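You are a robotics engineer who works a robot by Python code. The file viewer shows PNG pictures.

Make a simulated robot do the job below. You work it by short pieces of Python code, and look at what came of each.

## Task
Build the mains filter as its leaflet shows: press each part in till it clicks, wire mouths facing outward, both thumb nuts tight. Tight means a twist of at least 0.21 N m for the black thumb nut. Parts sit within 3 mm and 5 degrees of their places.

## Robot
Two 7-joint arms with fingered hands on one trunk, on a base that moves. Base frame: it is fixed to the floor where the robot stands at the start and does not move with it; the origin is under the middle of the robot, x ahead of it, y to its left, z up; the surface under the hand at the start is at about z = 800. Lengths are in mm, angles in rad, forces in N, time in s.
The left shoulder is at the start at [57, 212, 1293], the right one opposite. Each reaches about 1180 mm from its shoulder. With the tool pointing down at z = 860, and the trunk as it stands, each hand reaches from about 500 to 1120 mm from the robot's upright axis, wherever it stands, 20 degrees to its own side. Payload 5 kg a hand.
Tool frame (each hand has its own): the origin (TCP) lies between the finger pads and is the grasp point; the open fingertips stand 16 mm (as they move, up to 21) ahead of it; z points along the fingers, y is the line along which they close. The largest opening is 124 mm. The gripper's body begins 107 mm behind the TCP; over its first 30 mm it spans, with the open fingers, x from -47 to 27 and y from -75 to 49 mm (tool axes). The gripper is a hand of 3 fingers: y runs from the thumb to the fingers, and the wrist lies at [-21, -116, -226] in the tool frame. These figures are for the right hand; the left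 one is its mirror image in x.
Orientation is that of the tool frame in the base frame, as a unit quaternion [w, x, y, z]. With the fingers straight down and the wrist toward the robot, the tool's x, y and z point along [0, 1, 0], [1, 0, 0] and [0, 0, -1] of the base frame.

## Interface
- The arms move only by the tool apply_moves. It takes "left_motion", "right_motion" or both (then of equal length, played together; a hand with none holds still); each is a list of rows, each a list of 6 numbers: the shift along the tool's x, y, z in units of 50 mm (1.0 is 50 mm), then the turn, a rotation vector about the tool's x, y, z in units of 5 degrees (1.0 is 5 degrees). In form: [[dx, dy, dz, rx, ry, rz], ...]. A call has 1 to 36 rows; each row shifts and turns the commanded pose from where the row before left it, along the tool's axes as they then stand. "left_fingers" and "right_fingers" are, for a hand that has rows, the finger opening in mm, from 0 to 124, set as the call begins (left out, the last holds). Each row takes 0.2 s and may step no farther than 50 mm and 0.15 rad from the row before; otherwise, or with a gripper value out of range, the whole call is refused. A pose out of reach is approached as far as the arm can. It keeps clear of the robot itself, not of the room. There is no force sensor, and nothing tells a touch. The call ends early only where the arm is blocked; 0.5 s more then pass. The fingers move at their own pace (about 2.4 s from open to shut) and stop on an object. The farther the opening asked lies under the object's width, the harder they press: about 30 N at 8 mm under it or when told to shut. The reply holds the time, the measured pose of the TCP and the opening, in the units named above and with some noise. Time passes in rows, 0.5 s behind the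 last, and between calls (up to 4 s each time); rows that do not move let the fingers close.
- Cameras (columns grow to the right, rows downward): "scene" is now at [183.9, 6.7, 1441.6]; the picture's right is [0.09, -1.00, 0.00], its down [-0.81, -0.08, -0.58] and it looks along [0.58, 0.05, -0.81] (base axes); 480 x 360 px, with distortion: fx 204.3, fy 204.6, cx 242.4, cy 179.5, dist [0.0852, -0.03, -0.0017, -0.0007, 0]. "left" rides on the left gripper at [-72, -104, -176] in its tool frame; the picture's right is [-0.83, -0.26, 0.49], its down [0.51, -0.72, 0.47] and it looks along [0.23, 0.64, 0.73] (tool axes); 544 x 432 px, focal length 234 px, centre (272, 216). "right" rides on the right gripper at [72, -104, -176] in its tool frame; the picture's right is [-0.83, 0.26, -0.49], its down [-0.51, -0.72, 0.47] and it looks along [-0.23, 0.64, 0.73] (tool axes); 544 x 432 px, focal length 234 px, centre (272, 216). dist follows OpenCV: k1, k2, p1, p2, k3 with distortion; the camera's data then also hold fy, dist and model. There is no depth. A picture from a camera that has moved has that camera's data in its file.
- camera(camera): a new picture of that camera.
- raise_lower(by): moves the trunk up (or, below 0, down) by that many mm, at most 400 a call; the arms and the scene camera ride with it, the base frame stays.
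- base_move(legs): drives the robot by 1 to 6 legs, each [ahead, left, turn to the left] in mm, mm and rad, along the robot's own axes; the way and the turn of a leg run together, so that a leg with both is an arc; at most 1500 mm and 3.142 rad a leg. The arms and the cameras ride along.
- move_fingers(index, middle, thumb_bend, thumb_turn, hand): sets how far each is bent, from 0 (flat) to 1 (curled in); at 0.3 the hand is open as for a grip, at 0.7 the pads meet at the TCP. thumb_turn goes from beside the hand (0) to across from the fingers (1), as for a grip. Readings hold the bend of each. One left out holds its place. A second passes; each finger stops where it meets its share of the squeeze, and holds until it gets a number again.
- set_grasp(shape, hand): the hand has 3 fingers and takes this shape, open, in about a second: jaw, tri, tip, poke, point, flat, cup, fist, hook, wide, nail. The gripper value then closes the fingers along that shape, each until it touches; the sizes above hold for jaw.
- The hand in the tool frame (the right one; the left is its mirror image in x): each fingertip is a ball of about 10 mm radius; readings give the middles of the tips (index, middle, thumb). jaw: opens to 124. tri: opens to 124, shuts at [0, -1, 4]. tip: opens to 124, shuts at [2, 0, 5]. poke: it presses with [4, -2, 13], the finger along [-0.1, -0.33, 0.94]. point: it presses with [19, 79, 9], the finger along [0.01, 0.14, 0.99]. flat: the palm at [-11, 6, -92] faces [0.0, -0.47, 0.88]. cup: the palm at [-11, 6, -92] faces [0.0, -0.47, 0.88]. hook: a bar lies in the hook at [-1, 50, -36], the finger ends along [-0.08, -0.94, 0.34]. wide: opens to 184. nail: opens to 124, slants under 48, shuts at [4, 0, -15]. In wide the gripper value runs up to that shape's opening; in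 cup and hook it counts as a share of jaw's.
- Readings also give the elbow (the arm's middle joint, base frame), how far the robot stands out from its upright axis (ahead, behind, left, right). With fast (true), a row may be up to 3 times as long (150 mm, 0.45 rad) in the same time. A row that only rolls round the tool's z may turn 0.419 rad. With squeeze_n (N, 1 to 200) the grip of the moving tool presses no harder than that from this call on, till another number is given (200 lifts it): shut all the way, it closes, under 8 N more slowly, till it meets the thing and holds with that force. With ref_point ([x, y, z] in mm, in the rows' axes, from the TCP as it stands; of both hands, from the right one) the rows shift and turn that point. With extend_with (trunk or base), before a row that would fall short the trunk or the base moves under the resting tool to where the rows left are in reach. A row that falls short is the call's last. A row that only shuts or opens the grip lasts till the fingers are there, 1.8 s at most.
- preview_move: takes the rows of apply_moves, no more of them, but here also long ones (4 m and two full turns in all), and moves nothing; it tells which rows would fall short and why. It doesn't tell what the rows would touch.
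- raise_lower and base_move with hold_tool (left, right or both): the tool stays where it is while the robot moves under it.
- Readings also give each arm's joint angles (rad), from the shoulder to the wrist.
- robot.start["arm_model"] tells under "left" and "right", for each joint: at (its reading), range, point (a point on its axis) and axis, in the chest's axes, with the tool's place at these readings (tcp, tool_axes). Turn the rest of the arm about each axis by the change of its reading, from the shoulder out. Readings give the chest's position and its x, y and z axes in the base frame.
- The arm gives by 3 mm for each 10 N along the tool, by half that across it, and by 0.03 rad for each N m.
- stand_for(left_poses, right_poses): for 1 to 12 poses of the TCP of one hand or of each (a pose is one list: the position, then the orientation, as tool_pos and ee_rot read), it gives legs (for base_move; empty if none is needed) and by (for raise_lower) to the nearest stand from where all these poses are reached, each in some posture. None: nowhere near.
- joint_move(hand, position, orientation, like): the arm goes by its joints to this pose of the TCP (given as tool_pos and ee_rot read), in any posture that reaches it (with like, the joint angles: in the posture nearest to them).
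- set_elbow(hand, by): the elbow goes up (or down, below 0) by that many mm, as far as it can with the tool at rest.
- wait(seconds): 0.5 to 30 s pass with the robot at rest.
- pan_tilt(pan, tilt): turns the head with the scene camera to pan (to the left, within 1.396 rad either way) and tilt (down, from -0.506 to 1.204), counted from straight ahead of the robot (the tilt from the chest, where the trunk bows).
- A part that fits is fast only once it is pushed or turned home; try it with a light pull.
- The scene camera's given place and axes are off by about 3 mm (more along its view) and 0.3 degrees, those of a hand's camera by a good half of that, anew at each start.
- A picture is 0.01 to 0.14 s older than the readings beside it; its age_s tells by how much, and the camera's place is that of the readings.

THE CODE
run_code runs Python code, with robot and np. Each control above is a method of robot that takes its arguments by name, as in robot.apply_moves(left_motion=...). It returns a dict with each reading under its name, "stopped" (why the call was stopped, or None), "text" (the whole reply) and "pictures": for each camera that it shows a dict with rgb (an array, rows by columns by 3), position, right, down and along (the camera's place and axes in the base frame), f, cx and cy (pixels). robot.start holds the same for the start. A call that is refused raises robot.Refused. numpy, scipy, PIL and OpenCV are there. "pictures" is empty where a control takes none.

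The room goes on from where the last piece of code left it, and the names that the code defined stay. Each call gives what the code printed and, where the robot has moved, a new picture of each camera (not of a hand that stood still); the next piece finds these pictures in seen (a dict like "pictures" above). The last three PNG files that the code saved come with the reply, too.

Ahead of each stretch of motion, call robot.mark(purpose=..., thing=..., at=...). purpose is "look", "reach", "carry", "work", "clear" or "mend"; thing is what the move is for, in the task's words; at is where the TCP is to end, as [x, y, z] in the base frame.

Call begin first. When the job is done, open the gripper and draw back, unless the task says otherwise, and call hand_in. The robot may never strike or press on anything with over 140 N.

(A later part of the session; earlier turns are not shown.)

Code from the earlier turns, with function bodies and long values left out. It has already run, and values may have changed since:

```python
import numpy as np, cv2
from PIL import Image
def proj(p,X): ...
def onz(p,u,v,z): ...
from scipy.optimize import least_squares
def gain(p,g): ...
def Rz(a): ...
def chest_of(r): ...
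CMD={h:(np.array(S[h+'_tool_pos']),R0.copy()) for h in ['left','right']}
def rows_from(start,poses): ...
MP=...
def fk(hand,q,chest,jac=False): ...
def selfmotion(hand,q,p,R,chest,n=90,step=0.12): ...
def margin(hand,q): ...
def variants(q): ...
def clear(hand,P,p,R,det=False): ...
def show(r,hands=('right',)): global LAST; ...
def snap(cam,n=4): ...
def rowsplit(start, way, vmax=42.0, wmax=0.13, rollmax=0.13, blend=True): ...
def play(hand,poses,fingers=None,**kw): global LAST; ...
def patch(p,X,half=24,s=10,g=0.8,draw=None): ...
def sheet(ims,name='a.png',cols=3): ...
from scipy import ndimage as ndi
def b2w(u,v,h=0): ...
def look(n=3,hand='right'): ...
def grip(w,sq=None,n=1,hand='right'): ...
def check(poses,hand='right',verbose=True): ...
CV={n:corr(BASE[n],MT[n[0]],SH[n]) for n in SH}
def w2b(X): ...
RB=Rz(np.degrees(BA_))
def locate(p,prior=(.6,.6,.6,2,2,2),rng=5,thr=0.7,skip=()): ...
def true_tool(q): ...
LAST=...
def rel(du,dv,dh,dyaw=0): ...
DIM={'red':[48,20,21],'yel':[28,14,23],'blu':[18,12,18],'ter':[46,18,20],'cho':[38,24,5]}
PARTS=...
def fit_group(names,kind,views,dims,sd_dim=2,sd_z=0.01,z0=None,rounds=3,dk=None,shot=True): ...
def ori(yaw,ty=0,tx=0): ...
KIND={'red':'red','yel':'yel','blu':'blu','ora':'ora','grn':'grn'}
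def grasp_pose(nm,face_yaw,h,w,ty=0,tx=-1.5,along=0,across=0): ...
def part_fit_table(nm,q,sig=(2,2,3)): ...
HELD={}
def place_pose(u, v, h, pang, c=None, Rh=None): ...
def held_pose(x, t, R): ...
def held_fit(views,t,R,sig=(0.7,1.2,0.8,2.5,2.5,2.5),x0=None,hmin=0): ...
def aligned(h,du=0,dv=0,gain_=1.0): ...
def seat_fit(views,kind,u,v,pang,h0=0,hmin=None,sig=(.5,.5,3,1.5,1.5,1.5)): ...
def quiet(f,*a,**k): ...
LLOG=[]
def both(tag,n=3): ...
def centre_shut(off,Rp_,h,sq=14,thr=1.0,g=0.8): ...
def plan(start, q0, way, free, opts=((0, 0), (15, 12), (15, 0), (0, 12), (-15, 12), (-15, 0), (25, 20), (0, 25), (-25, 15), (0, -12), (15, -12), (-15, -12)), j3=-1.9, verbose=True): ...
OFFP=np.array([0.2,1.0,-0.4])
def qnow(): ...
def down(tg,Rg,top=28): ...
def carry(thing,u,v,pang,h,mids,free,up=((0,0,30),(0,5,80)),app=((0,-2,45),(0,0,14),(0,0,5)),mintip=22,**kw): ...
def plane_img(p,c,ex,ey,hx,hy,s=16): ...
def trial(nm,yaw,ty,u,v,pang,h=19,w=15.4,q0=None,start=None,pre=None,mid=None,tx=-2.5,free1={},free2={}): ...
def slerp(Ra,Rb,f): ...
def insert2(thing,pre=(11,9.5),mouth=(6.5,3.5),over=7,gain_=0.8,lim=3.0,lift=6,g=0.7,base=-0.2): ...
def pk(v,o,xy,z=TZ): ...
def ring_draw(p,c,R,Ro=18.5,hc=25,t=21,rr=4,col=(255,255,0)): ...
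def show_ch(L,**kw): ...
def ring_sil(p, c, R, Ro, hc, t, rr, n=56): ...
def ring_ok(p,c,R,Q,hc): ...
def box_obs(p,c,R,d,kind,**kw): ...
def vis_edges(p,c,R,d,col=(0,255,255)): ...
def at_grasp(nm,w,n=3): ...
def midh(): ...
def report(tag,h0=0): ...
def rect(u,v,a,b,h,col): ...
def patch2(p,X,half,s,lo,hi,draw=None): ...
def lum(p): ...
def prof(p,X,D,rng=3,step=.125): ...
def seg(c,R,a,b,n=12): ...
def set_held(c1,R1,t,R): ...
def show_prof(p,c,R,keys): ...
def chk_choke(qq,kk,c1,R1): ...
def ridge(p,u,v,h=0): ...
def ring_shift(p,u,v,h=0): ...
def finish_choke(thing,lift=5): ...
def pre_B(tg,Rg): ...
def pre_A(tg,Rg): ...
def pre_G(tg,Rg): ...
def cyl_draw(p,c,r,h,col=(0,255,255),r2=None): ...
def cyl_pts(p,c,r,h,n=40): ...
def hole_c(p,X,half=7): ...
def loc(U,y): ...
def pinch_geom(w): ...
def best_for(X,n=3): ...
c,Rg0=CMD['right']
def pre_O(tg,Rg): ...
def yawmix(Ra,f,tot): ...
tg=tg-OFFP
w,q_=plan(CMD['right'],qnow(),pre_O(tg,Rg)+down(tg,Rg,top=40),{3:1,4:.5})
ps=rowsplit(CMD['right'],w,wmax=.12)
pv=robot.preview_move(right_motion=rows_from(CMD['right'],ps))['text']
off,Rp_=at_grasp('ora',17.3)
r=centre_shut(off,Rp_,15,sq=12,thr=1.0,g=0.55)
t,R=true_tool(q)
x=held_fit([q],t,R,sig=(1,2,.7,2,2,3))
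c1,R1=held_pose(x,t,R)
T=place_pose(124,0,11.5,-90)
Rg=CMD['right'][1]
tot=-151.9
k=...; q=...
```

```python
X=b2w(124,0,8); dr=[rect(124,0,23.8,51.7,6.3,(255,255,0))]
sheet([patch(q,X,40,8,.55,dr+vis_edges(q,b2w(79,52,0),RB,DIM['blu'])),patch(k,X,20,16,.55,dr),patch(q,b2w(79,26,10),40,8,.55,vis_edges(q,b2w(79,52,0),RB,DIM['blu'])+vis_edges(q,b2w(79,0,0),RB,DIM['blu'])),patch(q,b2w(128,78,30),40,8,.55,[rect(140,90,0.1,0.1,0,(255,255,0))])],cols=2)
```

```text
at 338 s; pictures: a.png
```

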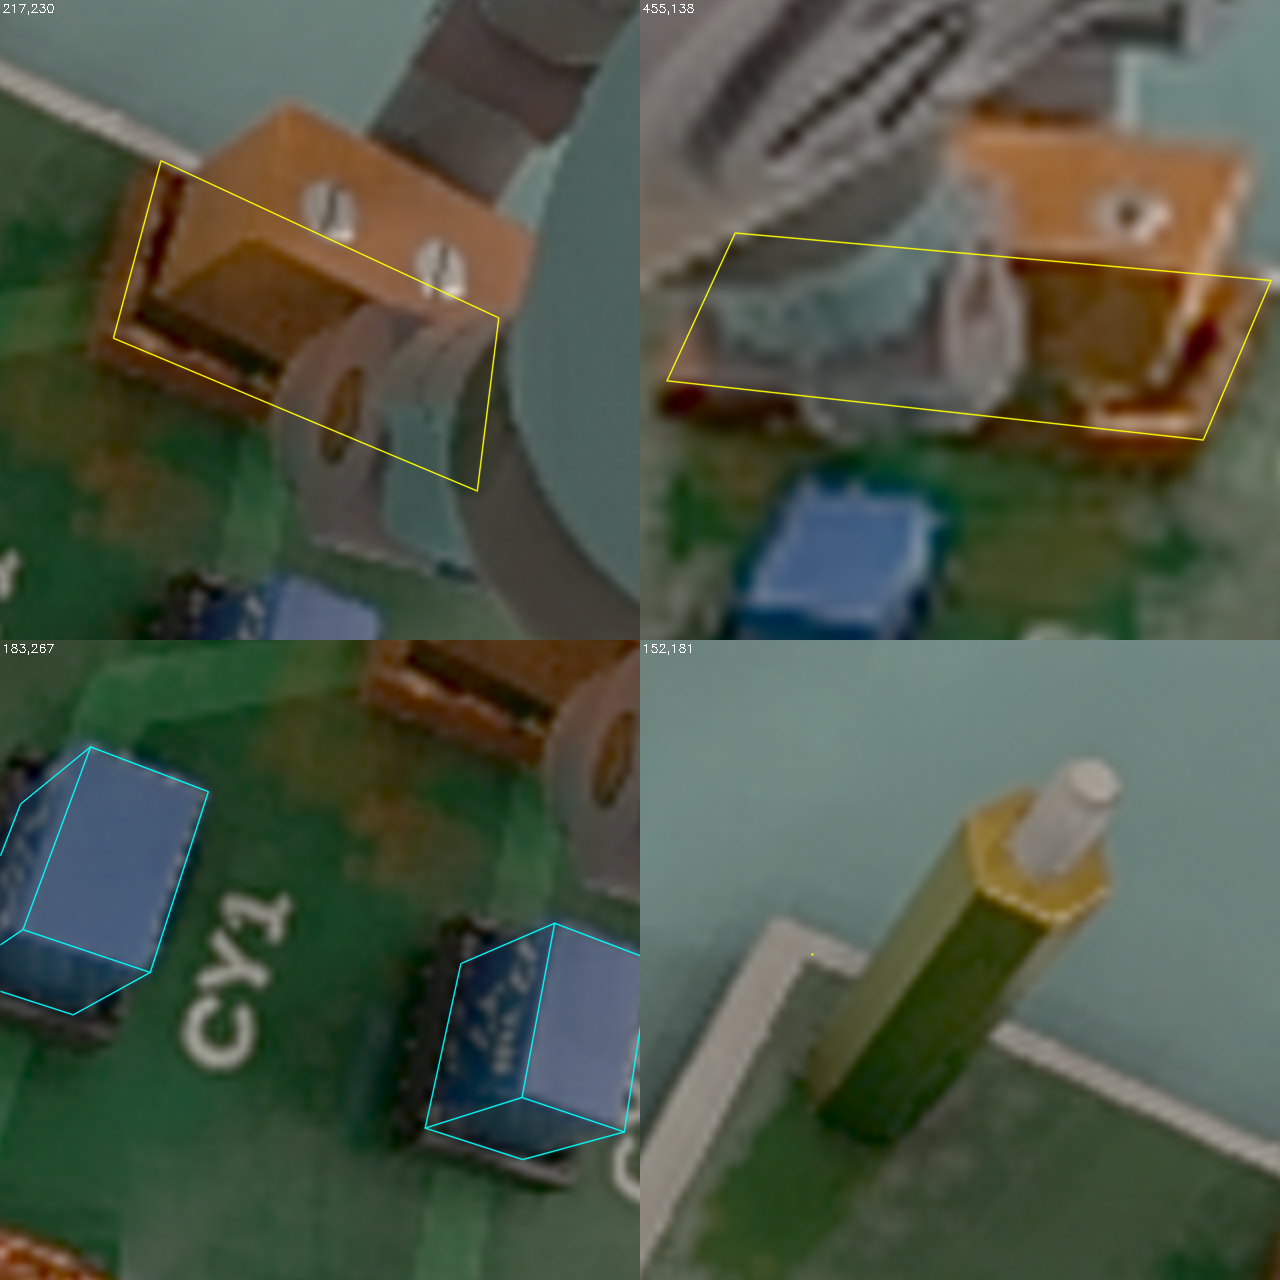

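```python
CV['ora_hover']=q
print(insert2('orange terminal in OUT',pre=(10.5,9),gain_=0.8,base=0.3))
```

```text
clear min 82 at row 0/5 sphere 13; joint margin 0.30; end q [1.6, 0.09, -2.07, 1.08, 1.33, -1.69, 2.57] elbow [ 681. -309. 1263.]
locate right 2 labels, shot [-0.5  2.7 -0.1  0.   0.2  1.2] rms px 0.04
above cmd h 27.9 vis-cmd(uvh) [-3.09, 0.6, 0.18] fk-cmd [-0.85, -0.56, 1.66] gap 13.6 [[2.4, 16.0, 5.3], [0.1, -15.5, 2.8]]
   foot by hand [-0.1 -1.4  8.4]
locate right 2 labels, shot [-0.5  1.7 -0.2 -0.   0.2  1.2] rms px 0.04
h 3.5 cmd h 22.4 vis-cmd(uvh) [-2.35, 1.53, 0.36] fk-cmd [0.35, -0.17, 0.93] gap 13.7 [[2.4, 16.0, 5.3], [0.1, -15.5, 2.8]]
   lag 0.1 foot by hand [0.7 0.5 3.1]
locate right 2 labels, shot [-0.2  2.   1.4  0.1  0.1  0.8] rms px 0.14
pressed cmd h 12.4 vis-cmd(uvh) [-2.47, 1.34, 4.43] fk-cmd [-0.31, 0.44, 5.02] gap 14.4 [[2.4, 16.7, 4.5], [0.2, -14.8, 2.6]]
    free fit [0.25, -0.07, 0.06, -1.56, 0.49, 0.26]
locate right 2 labels, shot [-0.3  2.4  0.5  0.1  0.2  1. ] rms px 0.08
eased cmd h 16.5 vis-cmd(uvh) [-2.16, 1.16, 1.36] fk-cmd [-0.62, 0.95, 2.19] gap 14.8 [[1.5, 18.1, 5.1], [0.3, -16.6, 3.3]]
locate right 2 labels, shot [-0.4  2.8  0.   0.1  0.2  1.1] rms px 0.04
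light pull cmd h 22.5 vis-cmd(uvh) [-2.93, 1.4, 0.63] fk-cmd [-0.44, 2.43, 1.56] gap 13.8 [[2.5, 19.0, 6.1], [-0.4, -18.3, 3.2]]
    free fit [0.39, 0.03, 0.46, -0.66, 0.22, 0.07]
    hand rose 5.3
True
at 343 s; pictures: scene, right, a.png
```

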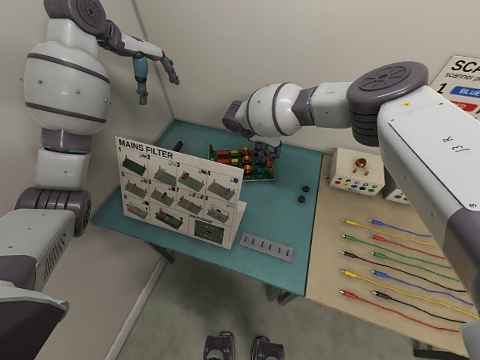

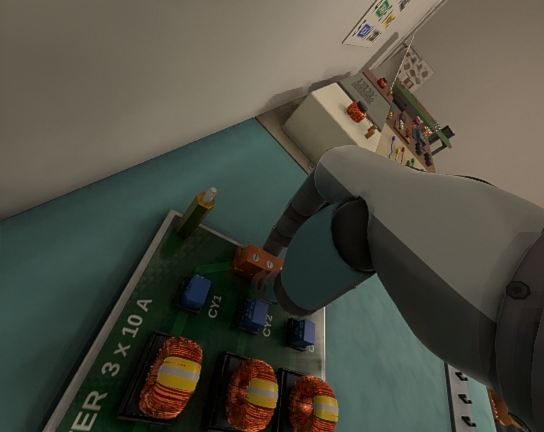

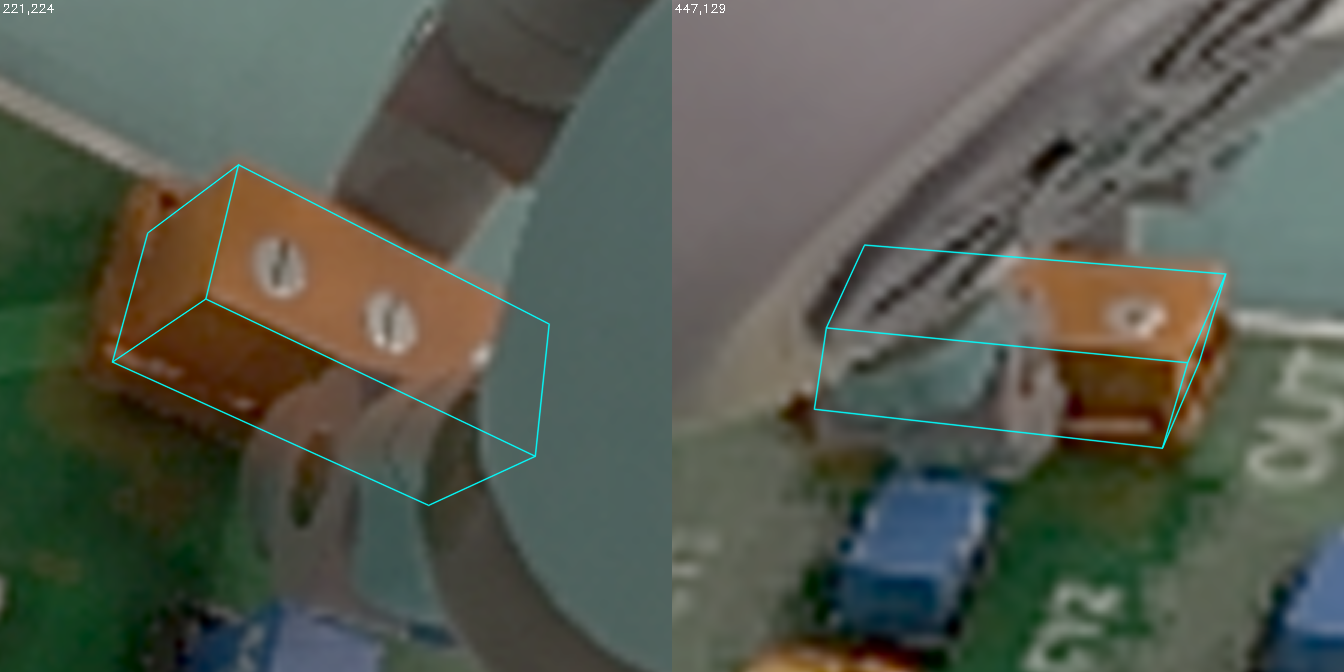

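```python
print([l[0] for l in LLOG[-6:]])
def screw(p,X,half=4.2):
    im=plane_img(p,X,RB[:,0],RB[:,1],half+2,half+2,s=8); g=im[...,2]; w=np.clip(g-np.percentile(g,35),0,None); w=ndi.grey_closing(w,size=(17,17))
    w=np.clip(w-w.max()*.3,0,None); cy,cx=ndi.center_of_mass(w); return np.array([(cx-(half+2)*8)/8,-(cy-(half+2)*8)/8]).round(2)
for nm,L,u,vs_,du in (('green',LLOG[-6:-3],-124,(14,0,-14),2),('orange',LLOG[-3:],124,(14,0,-14),-2)):
    for tag,a,b in L:
        print(nm,tag,'right',[screw(a,b2w(u+du,v,21)).tolist() for v in vs_[:2]],'left',[screw(b,b2w(u+du,v,21)).tolist() for v in (vs_ if nm=='green' else vs_[2:])])
    print(' cams',w2b(L[-1][1]['position']).round(),w2b(L[-1][2]['position']).round())
ims=[]
for tag,a,b in LLOG[-3:]:
    im=plane_img(a,b2w(124,15,21),RB[:,0],RB[:,1],22,22,s=10); ims.append((np.clip(im/255,0,1)**.55*255).astype(np.uint8))
sheet(ims,cols=3)
```

```text
['pressed', 'eased', 'light pull', 'pressed', 'eased', 'light pull']
green pressed right [[0.15, 0.1], [0.35, -0.32]] left [[0.08, -0.27], [0.08, -0.43], [0.22, -1.28]]
green eased right [[0.31, -0.28], [-0.2, -0.65]] left [[0.38, -0.14], [-0.07, -0.87], [0.12, -1.36]]
green light pull right [[0.13, 0.24], [0.09, 0.35]] left [[-0.29, 0.34], [0.06, -0.4], [0.02, -1.51]]
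 cams [-136. -104.  211.] [-262.  -52.  487.]
orange pressed right [[0.07, 0.82], [0.2, -0.4]] left [[0.74, -1.0]]
orange eased right [[0.26, 0.86], [0.04, -0.82]] left [[0.3, -1.28]]
orange light pull right [[0.46, 0.67], [0.22, -0.55]] left [[0.44, -1.41]]
 cams [ 16.  97. 185.] [-262.  -52.  486.]
at 343 s; pictures: a.png
```

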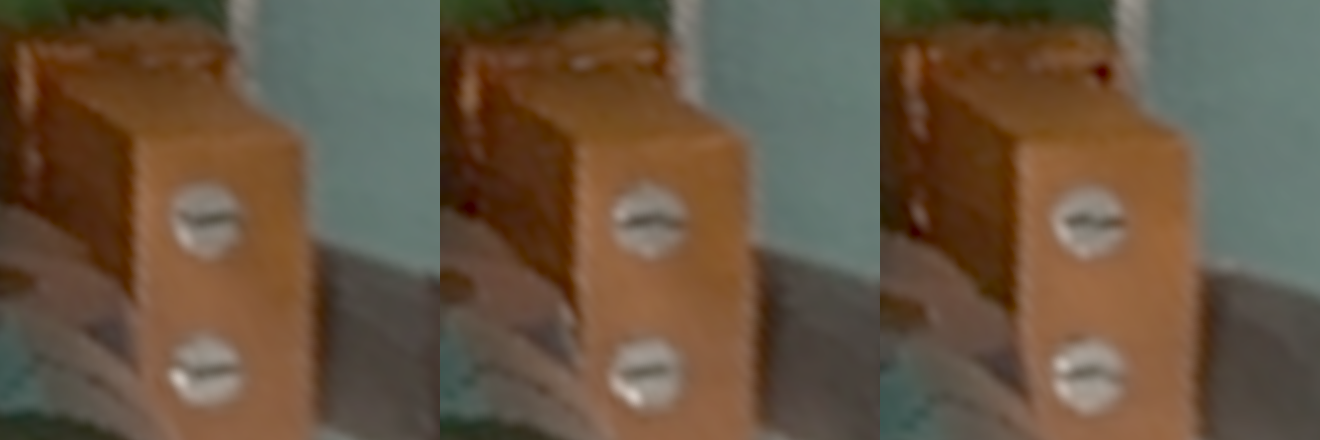

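```python
du,dv=HELD['duv']; kw=dict(gain_=.8,du=du,dv=dv)
robot.mark(purpose='work',thing='press in the orange terminal in OUT',at=aligned(0,**kw)[0].tolist())
play('right',[aligned(0.5,**kw),aligned(-0.5,**kw)]); grip(0,13); grip(None)
play('right',[aligned(-5,**kw),aligned(-9.5,**kw)]); q,k,x=report('pressed',0)
lag=(true_tool(q)[0]-CMD['right'][0])[2]-0.3
play('right',[rel(0,0,lag*.55),rel(0,0,lag)]); grip(0,1.7); q,k,t,R=both('eased',2); z0=t[2]
robot.mark(purpose='work',thing='light pull on the orange terminal',at=rel(0,0,5)[0].tolist())
play('right',[rel(0,0,1.5),rel(0,0,3.2),rel(0,0,5)]); q,k,x=report('light pull',0); print('    hand rose %.1f'%(true_tool(q)[0][2]-z0))
for tag,a,b in LLOG[-3:]: print(tag,'right',[screw(a,b2w(122,v,21)).tolist() for v in (14,0)])
```

```text
locate right 2 labels, shot [0.  2.  3.  0.1 0.1 0.9] rms px 0.16
pressed cmd h 9.4 vis-cmd(uvh) [-2.92, 1.13, 7.14] fk-cmd [-1.37, 0.91, 8.01] gap 15.0 [[1.4, 16.8, 5.3], [-0.2, -15.3, 3.4]]
    free fit [0.24, -0.1, 0.11, -1.75, 0.23, 0.26]
locate right 2 labels, shot [-0.7  2.   0.8  0.1  0.2  1.3] rms px 0.11
eased cmd h 16.3 vis-cmd(uvh) [-2.71, 1.09, 1.62] fk-cmd [-0.94, 0.9, 2.73] gap 16.1 [[2.3, 18.1, 4.8], [0.7, -16.1, 3.2]]
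locate right 2 labels, shot [-0.4  2.4 -0.2 -0.   0.2  1.1] rms px 0.03
light pull cmd h 21.3 vis-cmd(uvh) [-2.87, 1.63, -0.11] fk-cmd [-3.03, 1.78, 1.12] gap 11.9 [[1.4, 18.1, 6.2], [-0.3, -17.5, 4.3]]
    free fit [0.22, 0.18, 0.9, -0.67, -0.24, 0.05]
    hand rose 3.3
pressed right [[0.03, 0.77], [0.22, -0.01]]
eased right [[0.46, 0.97], [0.16, -0.38]]
light pull right [[0.72, 0.68], [0.48, -1.27]]
at 348 s; pictures: scene
```

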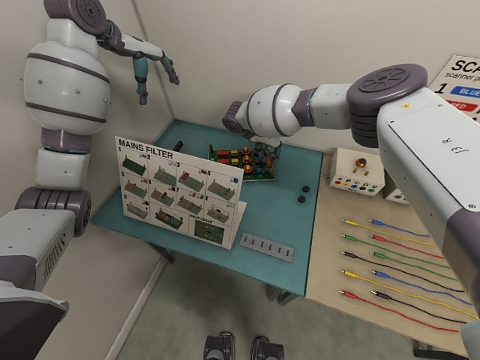

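```python
play('right',[rel(0,0,1.5),rel(0,0,3.2)]); q,k,x=report('light pull 2',0); print('    hand rose %.1f'%(true_tool(q)[0][2]-z0))
print([screw(q,b2w(122,v,21)).tolist() for v in (14,0)])
ims=[]
for tag,a,b in LLOG[-4:]:
    im=plane_img(a,b2w(124,15,21),RB[:,0],RB[:,1],17,22,s=10); im=(np.clip(im/255,0,1)**.55*255).astype(np.uint8).copy(); im[:,int((17-8.7)*10)]=(0,255,255); im[int((22-7.6)*10)]=(0,255,255); ims.append(im)
sheet(ims,cols=4)
```

```text
locate right 2 labels, shot [-0.2  2.9 -0.3 -0.   0.1  0.9] rms px 0.04
light pull 2 cmd h 24.5 vis-cmd(uvh) [-3.39, 2.28, -0.22] fk-cmd [-2.8, 1.82, 0.22] gap 11.4 [[1.4, 18.1, 6.2], [-0.3, -17.5, 4.3]]
    free fit [0.44, -0.03, 0.34, -0.47, 0.43, 0.07]
    hand rose 6.4
[[0.72, 0.8], [0.6, -0.66]]
at 349 s; pictures: scene, right, a.png
```

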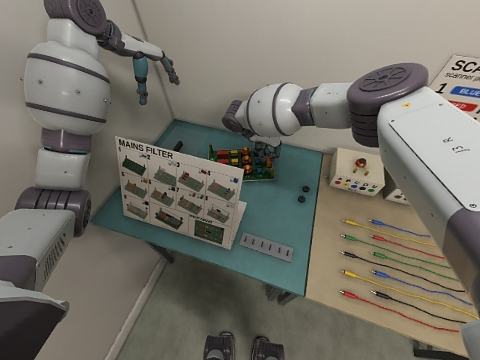

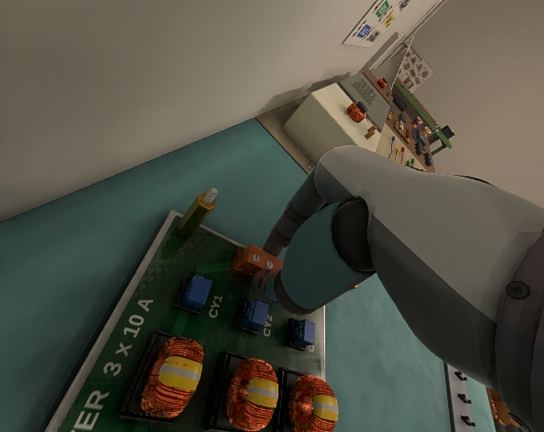

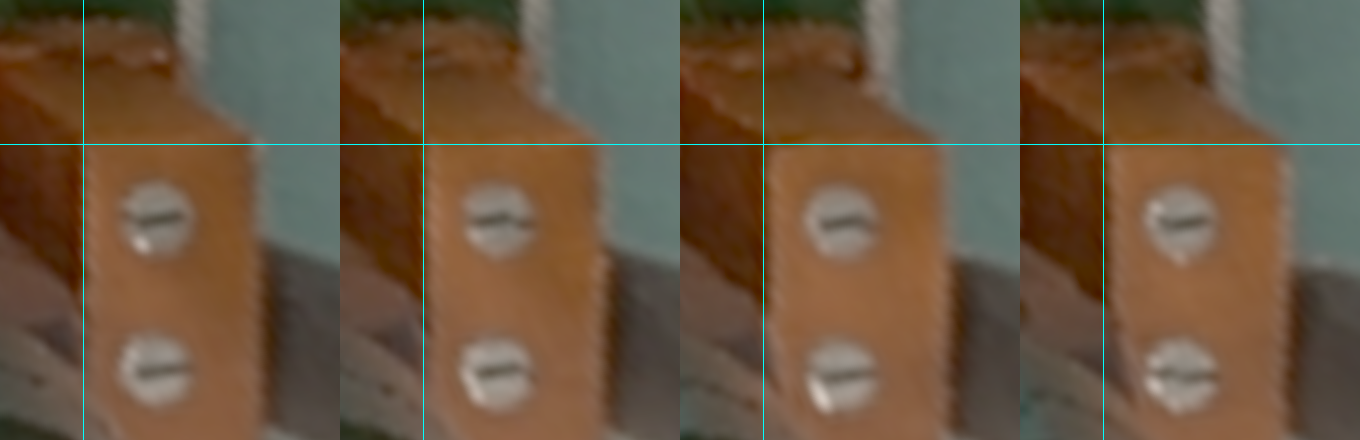

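```python
PARTS['ora'][0]='done'
kL=locate(snap('left',8))
views=[CV['chokes'],CV['chokesL'],CV['grn_pull'],CV['grn_pullL'],CV['ora'],CV['ora_hover'],CV['choC'],CV['yelC'],kL]+[l[1] for l in LLOG if l[0]=='light pull'][-8:-2]
def vis_in(p,X):
    uv=proj(p,X)[0]; return (X-p['position'])@p['along']>60 and 12<uv[0]<532 and 12<uv[1]<420
for kind,u,rows_,pang in (('red',-76,(52,0,-52),0),('yel',-24,(52,0,-52),0),('blu',79,(52,0,-52),0),('grn',-124,(0,),-90),('ora',124,(0,),-90)):
    for v in rows_:
        vs=[p for p in views if vis_in(p,b2w(u,v,10))]
        if kind=='grn': vs=[CV['grn_pull'],CV['grn_pullL'],kL]
        if kind=='ora': vs=[LLOG[-1][1],kL]
        if kind=='yel' : vs=[p for p in vs if p is not CV['yelC']]
        x=quiet(seat_fit,vs,kind,u,v,pang,0,hmin=12,sig=(.7,.7,3,1.5,1.5,1.5)); print(kind,v,len(vs),'u,v,h',x[:3].round(2).tolist(),'tilt',x[3:].round(1).tolist())
Image.fromarray(gain(CV['grn_hover'],.8)['rgb'][70:300,0:310].astype(np.uint8)).resize((1240,920),Image.BICUBIC).save('a.png')
Image.fromarray(gain(kL,.8)['rgb'][225:432,245:445].astype(np.uint8)).resize((1000,1035),Image.BICUBIC).save('b.png')
```

```text
locate left 17 labels, shot [ 0.3  0.1  0.1  0.3 -1.2  0.6] rms px 0.04
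red 52 13 u,v,h [-0.26, 0.75, 0.89] tilt [1.9, 0.4, 0.8]
red 0 13 u,v,h [-0.19, 0.51, 1.1] tilt [1.6, 0.6, 0.2]
red -52 12 u,v,h [0.04, 0.46, 1.16] tilt [1.2, 0.3, 0.1]
yel 52 13 u,v,h [-0.37, 0.94, 0.82] tilt [2.4, 0.9, 0.5]
yel 0 12 u,v,h [0.2, 0.9, 1.24] tilt [3.6, -0.7, -1.2]
yel -52 12 u,v,h [0.32, 0.87, 1.17] tilt [2.1, -0.9, -1.6]
blu 52 15 u,v,h [0.21, 0.7, 0.59] tilt [-0.1, -1.0, 1.0]
blu 0 15 u,v,h [0.3, 1.38, 0.45] tilt [2.8, -0.2, -3.1]
blu -52 14 u,v,h [0.2, 1.05, 0.32] tilt [2.2, -0.2, -1.9]
grn 0 3 u,v,h [0.39, 0.19, 0.54] tilt [0.6, -0.6, 0.1]
ora 0 2 u,v,h [0.65, -0.13, 0.12] tilt [-0.5, 0.3, 0.1]
at 349 s; pictures: a.png, b.png
```

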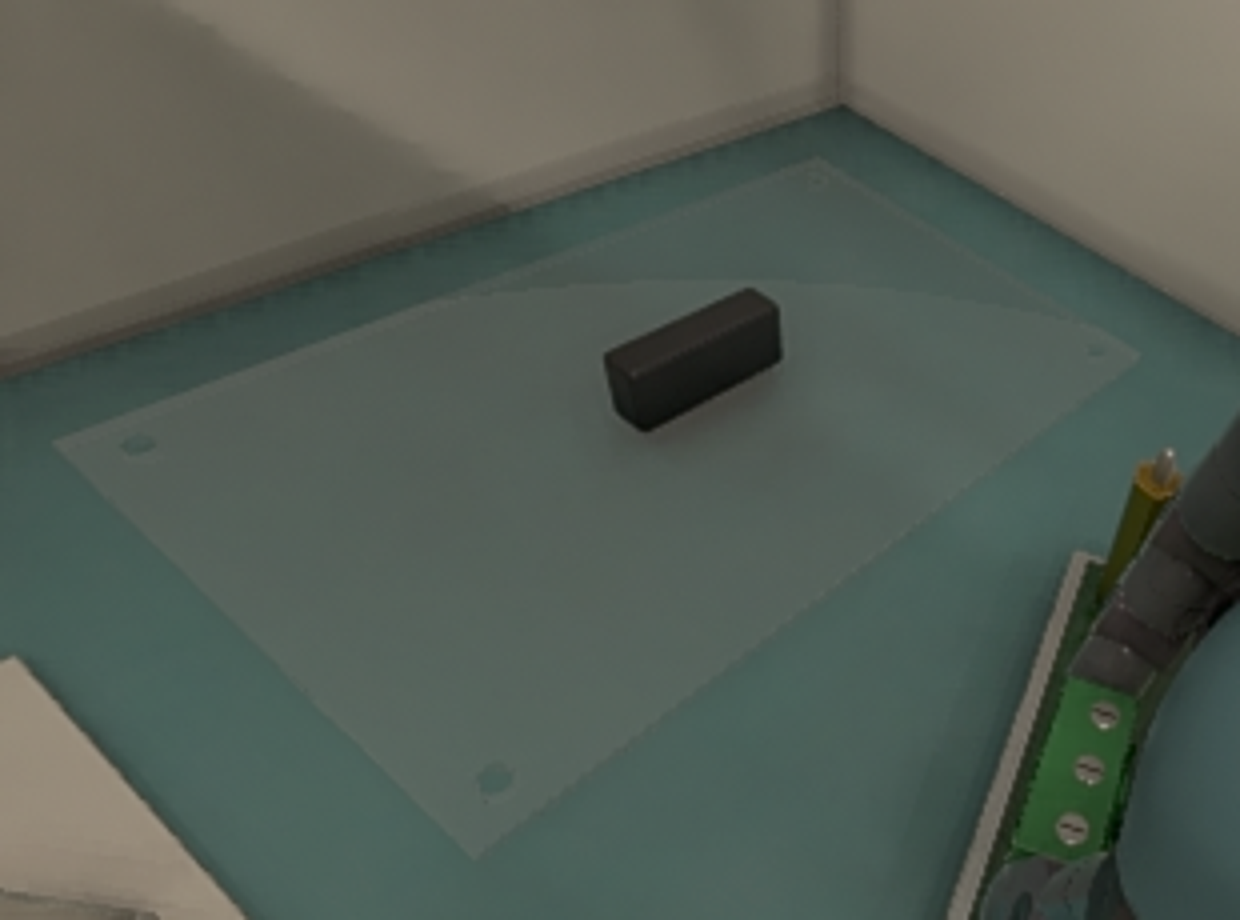

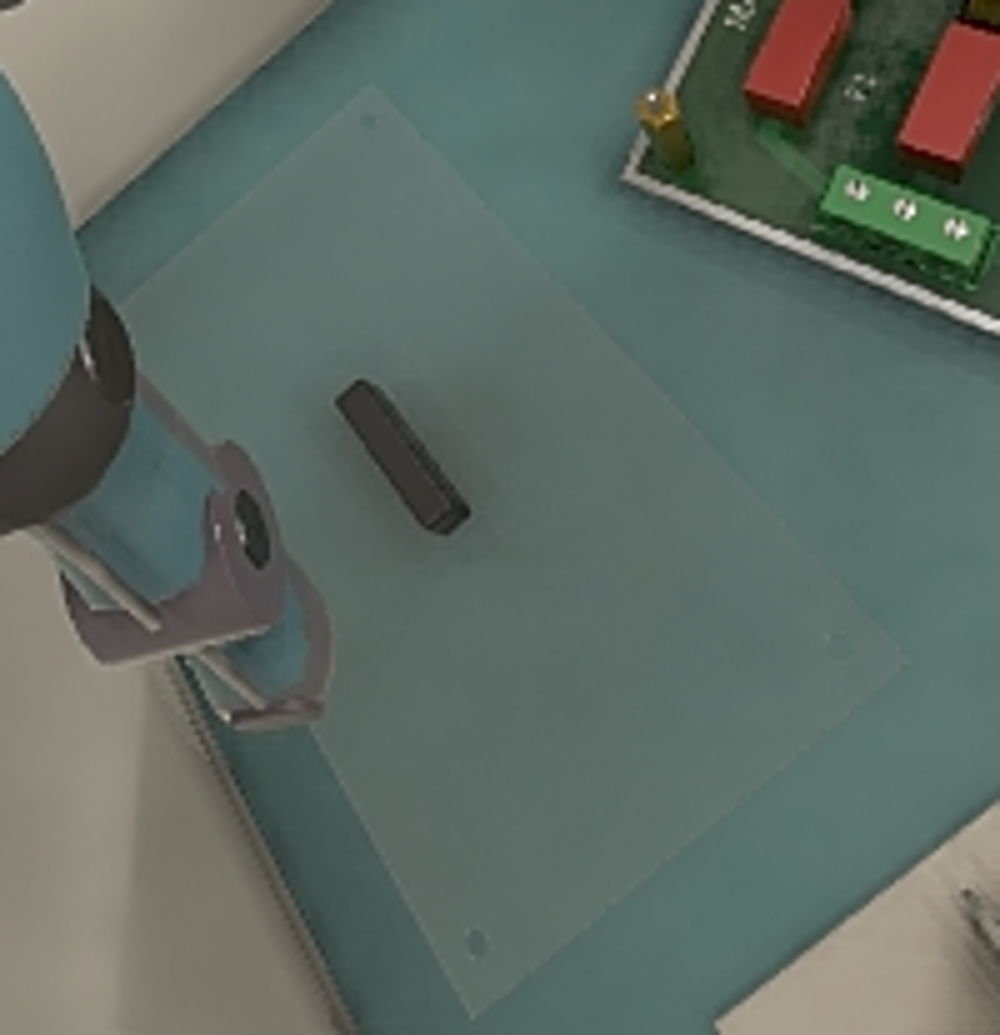

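```python
pR=CV['grn_hover']
def uvR(x,y): return np.array([(x+.5)/4-.5,70+(y+.5)/4-.5])
def uvL(x,y): return np.array([245+(x+.5)/5-.5,225+(y+.5)/5-.5])
def tri2(L,X0):
    f=least_squares(lambda X:np.concatenate([proj(p,X)[0]-uv for p,uv in L]),X0); return f.x,np.abs(f.fun).max()
pts={'hole nearL':((138,444),(476,941)),'hole nearR':((495,777),(838,648)),'hole farR':((1095,351),(368,120)),'corner nearL':((53,443),(474,1018)),'corner nearR':((475,858),(907,659)),'corner farR':((1139,354),(372,85))}
TP={}
for n,(a,b) in pts.items():
    X,e=tri2([(pR,uvR(*a)),(kL,uvL(*b))],np.array([850,330,803.])); TP[n]=X; print(n,X.round(1),round(e,2),'on z=802.7',onz(pR,*uvR(*a),802.7).round(1),onz(kL,*uvL(*b),802.7).round(1))
print('far-left hole',onz(pR,*uvR(816,181),802.7).round(1),'corner',onz(pR,*uvR(820,157),802.7).round(1))
PARTS['hand']=['han',850,336,0.0]; KIND['han']='blk'; DIM['han']=[56,14,20]
X,e=tri2([(pR,uvR(630,375)),(kL,uvL(447,505))],np.array([830,330,820.])); print('handle near-right top corner',X.round(1),e)
X,e=tri2([(pR,uvR(777,304)),(kL,uvL(358,381))],np.array([830,330,820.])); print('handle far-right top corner',X.round(1),e)
X,e=tri2([(pR,uvR(604,354)),(kL,uvL(424,526))],np.array([830,330,820.])); print('handle near-left top corner',X.round(1),e)
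```

```text
hole nearL [718.6 415.9 803.5] 0.18 on z=802.7 [718.6 416.9 802.7] [718.9 416.2 802.7]
hole nearR [718.1 261.6 802.1] 0.34 on z=802.7 [718.2 261.2 802.7] [717.6 261.7 802.7]
hole farR [973.4 259.8 802.4] 0.06 on z=802.7 [973.1 259.5 802.7] [973.1 259.9 802.7]
corner nearL [704.7 429.9 802.6] 0.18 on z=802.7 [704.8 429.9 802.7] [704.4 429.8 802.7]
corner nearR [704.2 248.  800.8] 0.54 on z=802.7 [703.7 246.9 802.7] [704.9 247.8 802.7]
corner farR [986.5 246.7 802.1] 0.31 on z=802.7 [986.2 246.2 802.7] [985.6 247.2 802.7]
far-left hole [972.7 414.3 802.7] corner [988.9 428.3 802.7]
handle near-right top corner [818.3 334.  826.3] 0.37308352541049317
handle far-right top corner [875.1 332.9 827.1] 0.2462128024174035
handle near-left top corner [818.  345.3 827.4] 0.17363987018552507
at 349 s; pictures: none, as the robot has not moved
```

```python
PARTS['hand']=['han',846,338.8,-0.4]; DIM['han']=[57,12,24.5]
hv=[pR,CV['grn_pull'],kL,CV['chokesL'],CV['chokes']]+[l[1] for l in LLOG if l[0]=='light pull' and vis_in(l[1],np.array([846,338,815.]))][-7:-1:2]
print(len(hv)); d=fit_group(['hand'],'blk',hv,DIM['han'],sd_dim=2,sd_z=1.0,z0=802.7); print(d,PARTS['hand']); DIM['han']=d[:3].tolist(); HZ0=d[3]
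_,x,y,a=PARTS['hand']; cH=np.array([x,y,HZ0])
ims=[patch(p,cH+[0,0,12],32,6,.55,vis_edges(p,cH,Rz(a),DIM['han'])) for p in hv[:3]]
# posts
def post_draw(u,v,hs=50,ht=62,r=2.9,col=(0,255,255)):
    return cyl_draw(None,b2w(u,v,hs),r,ht-hs,col)
PV={(128,78):[CV['ora_hover'],CV['ora'],CV['choC']],(-128,-78):[pR,CV['chokes'],kL],(128,-78):[CV['choC'],CV['ora'],CV['yelB']],(-128,78):[CV['bluA'],CV['chokes'],pR]}
sheet(ims,cols=3,name='a.png')
sheet([patch(p,b2w(u,v,54),18,9,.7,post_draw(u,v)) for (u,v),L in PV.items() for p in L],cols=3,name='b.png')
```

```text
8
fit [57.94, 14.42, 23.33, 803.42, 846.44, 339.09, -0.08] 
   sd [0.16, 0.1, 0.1, 0.47, 0.36, 0.48, 0.15] n 321 med px 0.1
[ 57.9  14.4  23.3 803.4] ['han', 846.4416132984427, 339.08730444424407, -0.07526085702518856]
at 349 s; pictures: a.png, b.png
```

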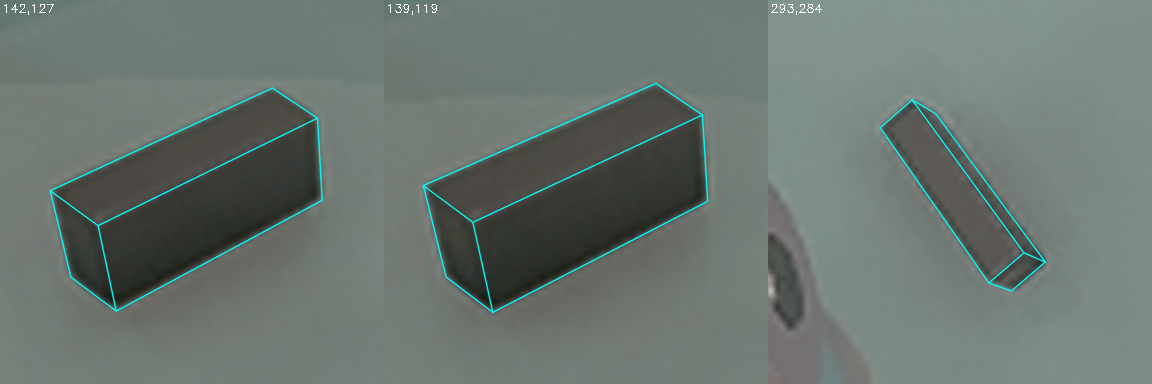

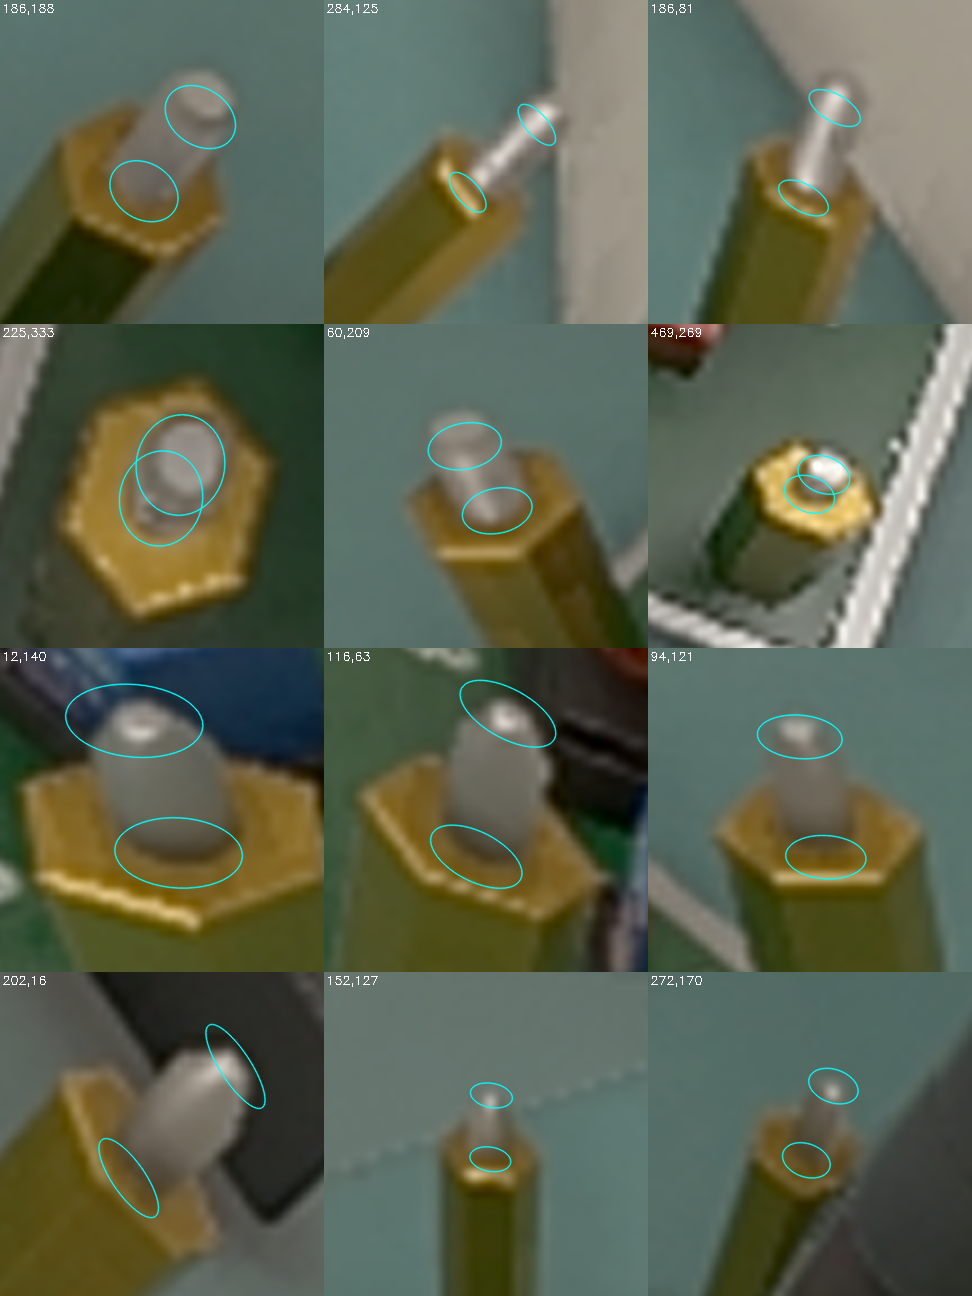

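```python
def uvp(o,xy,s=9): return np.array([o[0]+(xy[0]+.5)/s-.5,o[1]+(xy[1]+.5)/s-.5])
obs={'FR stud top':[(CV['ora_hover'],(186,188),(203,97)),(CV['ora'],(284,125),(222,110)),(CV['choC'],(186,81),(192,85))],
'FR shoulder':[(CV['ora_hover'],(186,188),(146,181)),(CV['ora'],(284,125),(156,181)),(CV['choC'],(186,81),(160,183))],
'NL stud top':[(pR,(225,333),(187,132)),(CV['chokes'],(60,209),(135,104)),(kL,(469,269),(177,143))],
'NL shoulder':[(pR,(225,333),(166,173)),(CV['chokes'],(60,209),(171,180)),(kL,(469,269),(165,165))],
'NR tip':[(CV['choC'],(12,140),(137,70)),(CV['ora'],(116,63),(182,62)),(CV['yelB'],(94,121),(150,78))],
'NR shoulder':[(CV['choC'],(12,140),(176,180)),(CV['ora'],(116,63),(160,190)),(CV['yelB'],(94,121),(171,180))],
'FL tip':[(CV['bluA'],(202,16),(228,88)),(CV['chokes'],(152,127),(167,124)),(pR,(272,170),(185,115))]}
for n,L in obs.items():
    X,e=tri2([(p,uvp(o,xy)) for p,o,xy in L],b2w(0,0,55)+(onz(L[0][0],*uvp(L[0][1],L[0][2]),870)-b2w(0,0,55))); print(n,w2b(X).round(1),'err px',round(e,2))
print(CMD['left'][0],LAST['left_tool_pos'])
```

```text
FR stud top [127.7  78.5  64.3] err px 0.69
FR shoulder [127.7  78.4  51.7] err px 0.13
NL stud top [-127.9  -77.9   64.9] err px 0.17
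NL shoulder [-127.7  -78.1   51.6] err px 0.1
NR tip [128.3 -78.   62.6] err px 0.42
NR shoulder [128.2 -77.7  52.3] err px 0.51
FL tip [-127.9   77.4   62. ] err px 0.2
[ 815.  300. 1120.] [816.4, 297.2, 1121.8]
at 349 s; pictures: none, as the robot has not moved
```

```python
cst=chest_of(LAST); qL=np.array(LAST['left_joint angles']); print('chest',LAST['chest position'],MP['left'][3].round(2).tolist())
t,R,P=fk('left',qL,cst); print('now',t.round(),'shoulder',P[1].round(),'elbow',P[3].round(),'wrist',P[5].round(),clear('left',P,t,R,True))
def postures(hand,p,R,cst,q0):
    out=[]
    for q,P in selfmotion(hand,q0,p,R,cst,n=160,step=.15):
        for z in variants(q):
            if margin(hand,z)>0.03 and z[3]>0: out.append((clear(hand,P,p,R,True),z,P[3]))
    return out
def listp(o,n=14):
    o=[a for a in o if a[1][1]<np.pi/2]
    for sgn in (-1,1):
        oo=sorted([a for a in o if np.sign(a[1][5])==sgn],key=lambda a:a[1][2])
        for a in oo[::max(1,len(oo)//n)]: print('  clear %.0f s%d'%a[0],a[1].round(2).tolist(),'elbow',a[2].round())
print('pick'); pk_=np.array([846.4,339,821.]); listp(postures('left',pk_,ori(90,0,-2),cst,qL),8)
print('place'); pl_=b2w(0,0,73); listp(postures('left',pl_,ori(21.35,0,-2),cst,qL),8)
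print('now'); listp(postures('left',CMD['left'][0],CMD['left'][1],cst,qL),10)
```

```text
chest [158.0, -192.4, 1362.9] [[-1.15, 2.97], [-0.4, 2.57], [-2.57, 2.57], [0.03, 2.51], [-2.86, 2.86], [-2.01, 2.01], [-3.0, 3.0]]
now [ 816.  300. 1121.] shoulder [ 133.   19. 1359.] elbow [ 367.  321. 1069.] wrist [ 710.  350. 1347.] (np.float64(58.36360775960793), 6)
pick
  clear 44 s6 [1.83, 0.47, -2.48, 1.26, 1.29, -1.16, 2.37] elbow [ 520.  302. 1352.]
  clear 9 s6 [1.64, 0.61, -2.06, 1.26, 1.02, -1.37, 2.27] elbow [ 477.  345. 1283.]
  clear -26 s6 [1.4, 0.66, -1.63, 1.26, 0.76, -1.54, 2.13] elbow [ 439.  356. 1209.]
  clear -58 s6 [1.16, 0.63, -1.21, 1.26, 0.48, -1.66, 1.96] elbow [ 410.  340. 1134.]
  clear -63 s6 [0.96, 0.53, -0.8, 1.26, 0.17, -1.73, 1.76] elbow [ 390.  296. 1064.]
  clear -53 s6 [0.82, 0.35, -0.43, 1.26, -0.16, -1.73, 1.52] elbow [ 384.  226. 1006.]
  clear -41 s6 [0.76, 0.13, -0.08, 1.26, -0.51, -1.65, 1.29] elbow [395. 135. 974.]
  clear -43 s5 [0.79, -0.14, 0.31, 1.26, -0.89, -1.46, 1.07] elbow [429.  27. 981.]
  clear -47 s5 [0.91, -0.34, 0.69, 1.26, -1.19, -1.24, 0.94] elbow [ 472.  -52. 1027.]
  clear 44 s6 [1.83, 0.47, -2.48, 1.26, -1.85, 1.16, -0.77] elbow [ 520.  302. 1352.]
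  clear 18 s6 [1.69, 0.58, -2.17, 1.26, -2.06, 1.32, -0.84] elbow [ 487.  338. 1302.]
  clear -9 s6 [1.52, 0.65, -1.85, 1.26, -2.25, 1.46, -0.94] elbow [ 457.  354. 1246.]
  clear -35 s6 [1.34, 0.66, -1.53, 1.26, -2.45, 1.57, -1.05] elbow [ 431.  355. 1190.]
  clear -58 s6 [1.16, 0.63, -1.21, 1.26, -2.66, 1.66, -1.18] elbow [ 410.  340. 1134.]
  clear -47 s6 [0.78, 0.24, -0.25, 1.26, 2.8, 1.7, -1.74] elbow [387. 182. 986.]
  clear -37 s6 [0.76, 0.04, 0.05, 1.26, 2.5, 1.6, -1.93] elbow [404.  98. 971.]
  clear -43 s5 [0.79, -0.14, 0.31, 1.26, 2.25, 1.46, -2.07] elbow [429.  27. 981.]
  clear -49 s5 [0.87, -0.3, 0.59, 1.26, 2.02, 1.3, -2.18] elbow [ 461.  -35. 1013.]
  clear 70 s6 [1.82, -0.34, 2.46, 1.26, 0.04, 0.42, -1.53] elbow [ 611.  -21. 1350.]
place
  clear 43 s8 [2.02, 0.34, -2.49, 1.78, 0.73, -0.88, 2.14] elbow [ 548.  247. 1439.]
  clear 43 s8 [1.84, 0.49, -2.22, 1.78, 0.68, -1.04, 1.92] elbow [ 517.  306. 1366.]
  clear 34 s6 [1.63, 0.59, -1.93, 1.78, 0.6, -1.17, 1.72] elbow [ 484.  338. 1286.]
  clear 3 s6 [1.4, 0.63, -1.63, 1.78, 0.51, -1.28, 1.53] elbow [ 450.  346. 1208.]
  clear -21 s6 [1.17, 0.61, -1.32, 1.78, 0.41, -1.37, 1.35] elbow [ 417.  332. 1132.]
  clear -29 s6 [0.95, 0.54, -1.03, 1.78, 0.28, -1.45, 1.14] elbow [ 384.  296. 1058.]
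  clear -32 s6 [0.77, 0.4, -0.75, 1.78, 0.14, -1.49, 0.92] elbow [354. 235. 992.]
  clear -38 s3 [0.63, 0.22, -0.51, 1.78, -0.03, -1.51, 0.67] elbow [331. 150. 942.]
  clear -64 s3 [0.53, -0.03, -0.26, 1.78, -0.22, -1.47, 0.38] elbow [317.  32. 916.]
  clear -53 s3 [0.49, -0.28, -0.04, 1.78, -0.38, -1.39, 0.13] elbow [319. -76. 927.]
  clear 43 s8 [2.02, 0.34, -2.49, 1.78, -2.41, 0.88, -1.0] elbow [ 548.  247. 1439.]
  clear 43 s8 [1.91, 0.45, -2.31, 1.78, -2.44, 0.99, -1.15] elbow [ 528.  289. 1391.]
  clear 43 s8 [1.78, 0.53, -2.13, 1.78, -2.49, 1.09, -1.29] elbow [ 506.  320. 1339.]
  clear 34 s6 [1.63, 0.59, -1.93, 1.78, -2.54, 1.17, -1.42] elbow [ 484.  338. 1286.]
  clear 13 s6 [1.48, 0.63, -1.73, 1.78, -2.6, 1.25, -1.55] elbow [ 461.  346. 1234.]
  clear -6 s6 [1.33, 0.63, -1.52, 1.78, -2.66, 1.31, -1.67] elbow [ 439.  343. 1182.]
  clear -21 s6 [1.17, 0.61, -1.32, 1.78, -2.73, 1.37, -1.79] elbow [ 417.  332. 1132.]
  clear -28 s6 [1.02, 0.57, -1.12, 1.78, -2.81, 1.42, -1.93] elbow [ 395.  310. 1082.]
now
  clear -43 s3 [2.4, 0.95, -2.48, 1.69, 1.85, -0.52, 0.08] elbow [ 306.  441. 1508.]
  clear -64 s3 [2.2, 1.05, -2.18, 1.69, 1.67, -0.68, 0.13] elbow [ 292.  462. 1448.]
  clear -74 s3 [1.96, 1.11, -1.84, 1.69, 1.56, -0.81, 0.14] elbow [ 285.  472. 1394.]
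  clear -76 s3 [1.71, 1.12, -1.51, 1.69, 1.46, -0.93, 0.13] elbow [ 283.  474. 1344.]
  clear -71 s3 [1.46, 1.09, -1.17, 1.69, 1.37, -1.06, 0.1] elbow [ 285.  469. 1293.]
  clear -56 s3 [1.23, 1.02, -0.84, 1.69, 1.27, -1.2, 0.06] elbow [ 292.  454. 1235.]
  clear -25 s3 [1.04, 0.88, -0.52, 1.69, 1.14, -1.37, -0.0] elbow [ 309.  423. 1169.]
  clear 29 s3 [0.93, 0.69, -0.25, 1.69, 0.97, -1.56, -0.11] elbow [ 338.  369. 1103.]
  clear 65 s3 [0.9, 0.41, 0.04, 1.69, 0.7, -1.79, -0.31] elbow [ 393.  272. 1045.]
  clear 52 s3 [0.93, 0.2, 0.24, 1.69, 0.46, -1.91, -0.52] elbow [ 439.  191. 1032.]
  clear 9 s3 [1.18, -0.26, 0.77, 1.69, -0.25, -1.98, -1.12] elbow [ 547.    7. 1117.]
  clear 69 s8 [2.22, -0.35, 2.21, 1.69, -1.27, -1.2, -1.88] elbow [ 576.  -26. 1537.]
  clear 69 s8 [2.39, -0.2, 2.46, 1.69, -1.44, -0.96, -1.94] elbow [ 543.   34. 1607.]
  clear 58 s6 [0.9, 0.55, -0.09, 1.69, -2.3, 1.69, 2.93] elbow [ 365.  321. 1067.]
  clear 65 s3 [0.9, 0.41, 0.04, 1.69, -2.44, 1.79, 2.83] elbow [ 393.  272. 1045.]
  clear 57 s3 [0.91, 0.34, 0.11, 1.69, -2.52, 1.84, 2.76] elbow [ 408.  245. 1037.]
  clear 53 s3 [0.92, 0.27, 0.18, 1.69, -2.6, 1.88, 2.7] elbow [ 424.  218. 1033.]
  clear 52 s3 [0.93, 0.2, 0.24, 1.69, -2.68, 1.91, 2.63] elbow [ 439.  191. 1032.]
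  clear 51 s3 [0.95, 0.14, 0.31, 1.69, -2.77, 1.94, 2.55] elbow [ 455.  164. 1034.]
  clear 14 s3 [1.23, -0.3, 0.85, 1.69, 2.81, 1.96, 1.95] elbow [ 558.  -10. 1137.]
  clear 25 s3 [1.28, -0.34, 0.92, 1.69, 2.73, 1.93, 1.88] elbow [ 567.  -25. 1159.]
  clear 69 s8 [2.22, -0.35, 2.21, 1.69, 1.87, 1.2, 1.26] elbow [ 576.  -26. 1537.]
  clear 69 s8 [2.28, -0.3, 2.29, 1.69, 1.81, 1.12, 1.24] elbow [ 567.   -9. 1562.]
  clear 69 s8 [2.34, -0.25, 2.38, 1.69, 1.76, 1.04, 1.22] elbow [ 556.   11. 1586.]
  clear 69 s8 [2.39, -0.2, 2.46, 1.69, 1.7, 0.96, 1.21] elbow [ 543.   34. 1607.]
at 349 s; pictures: none, as the robot has not moved
```

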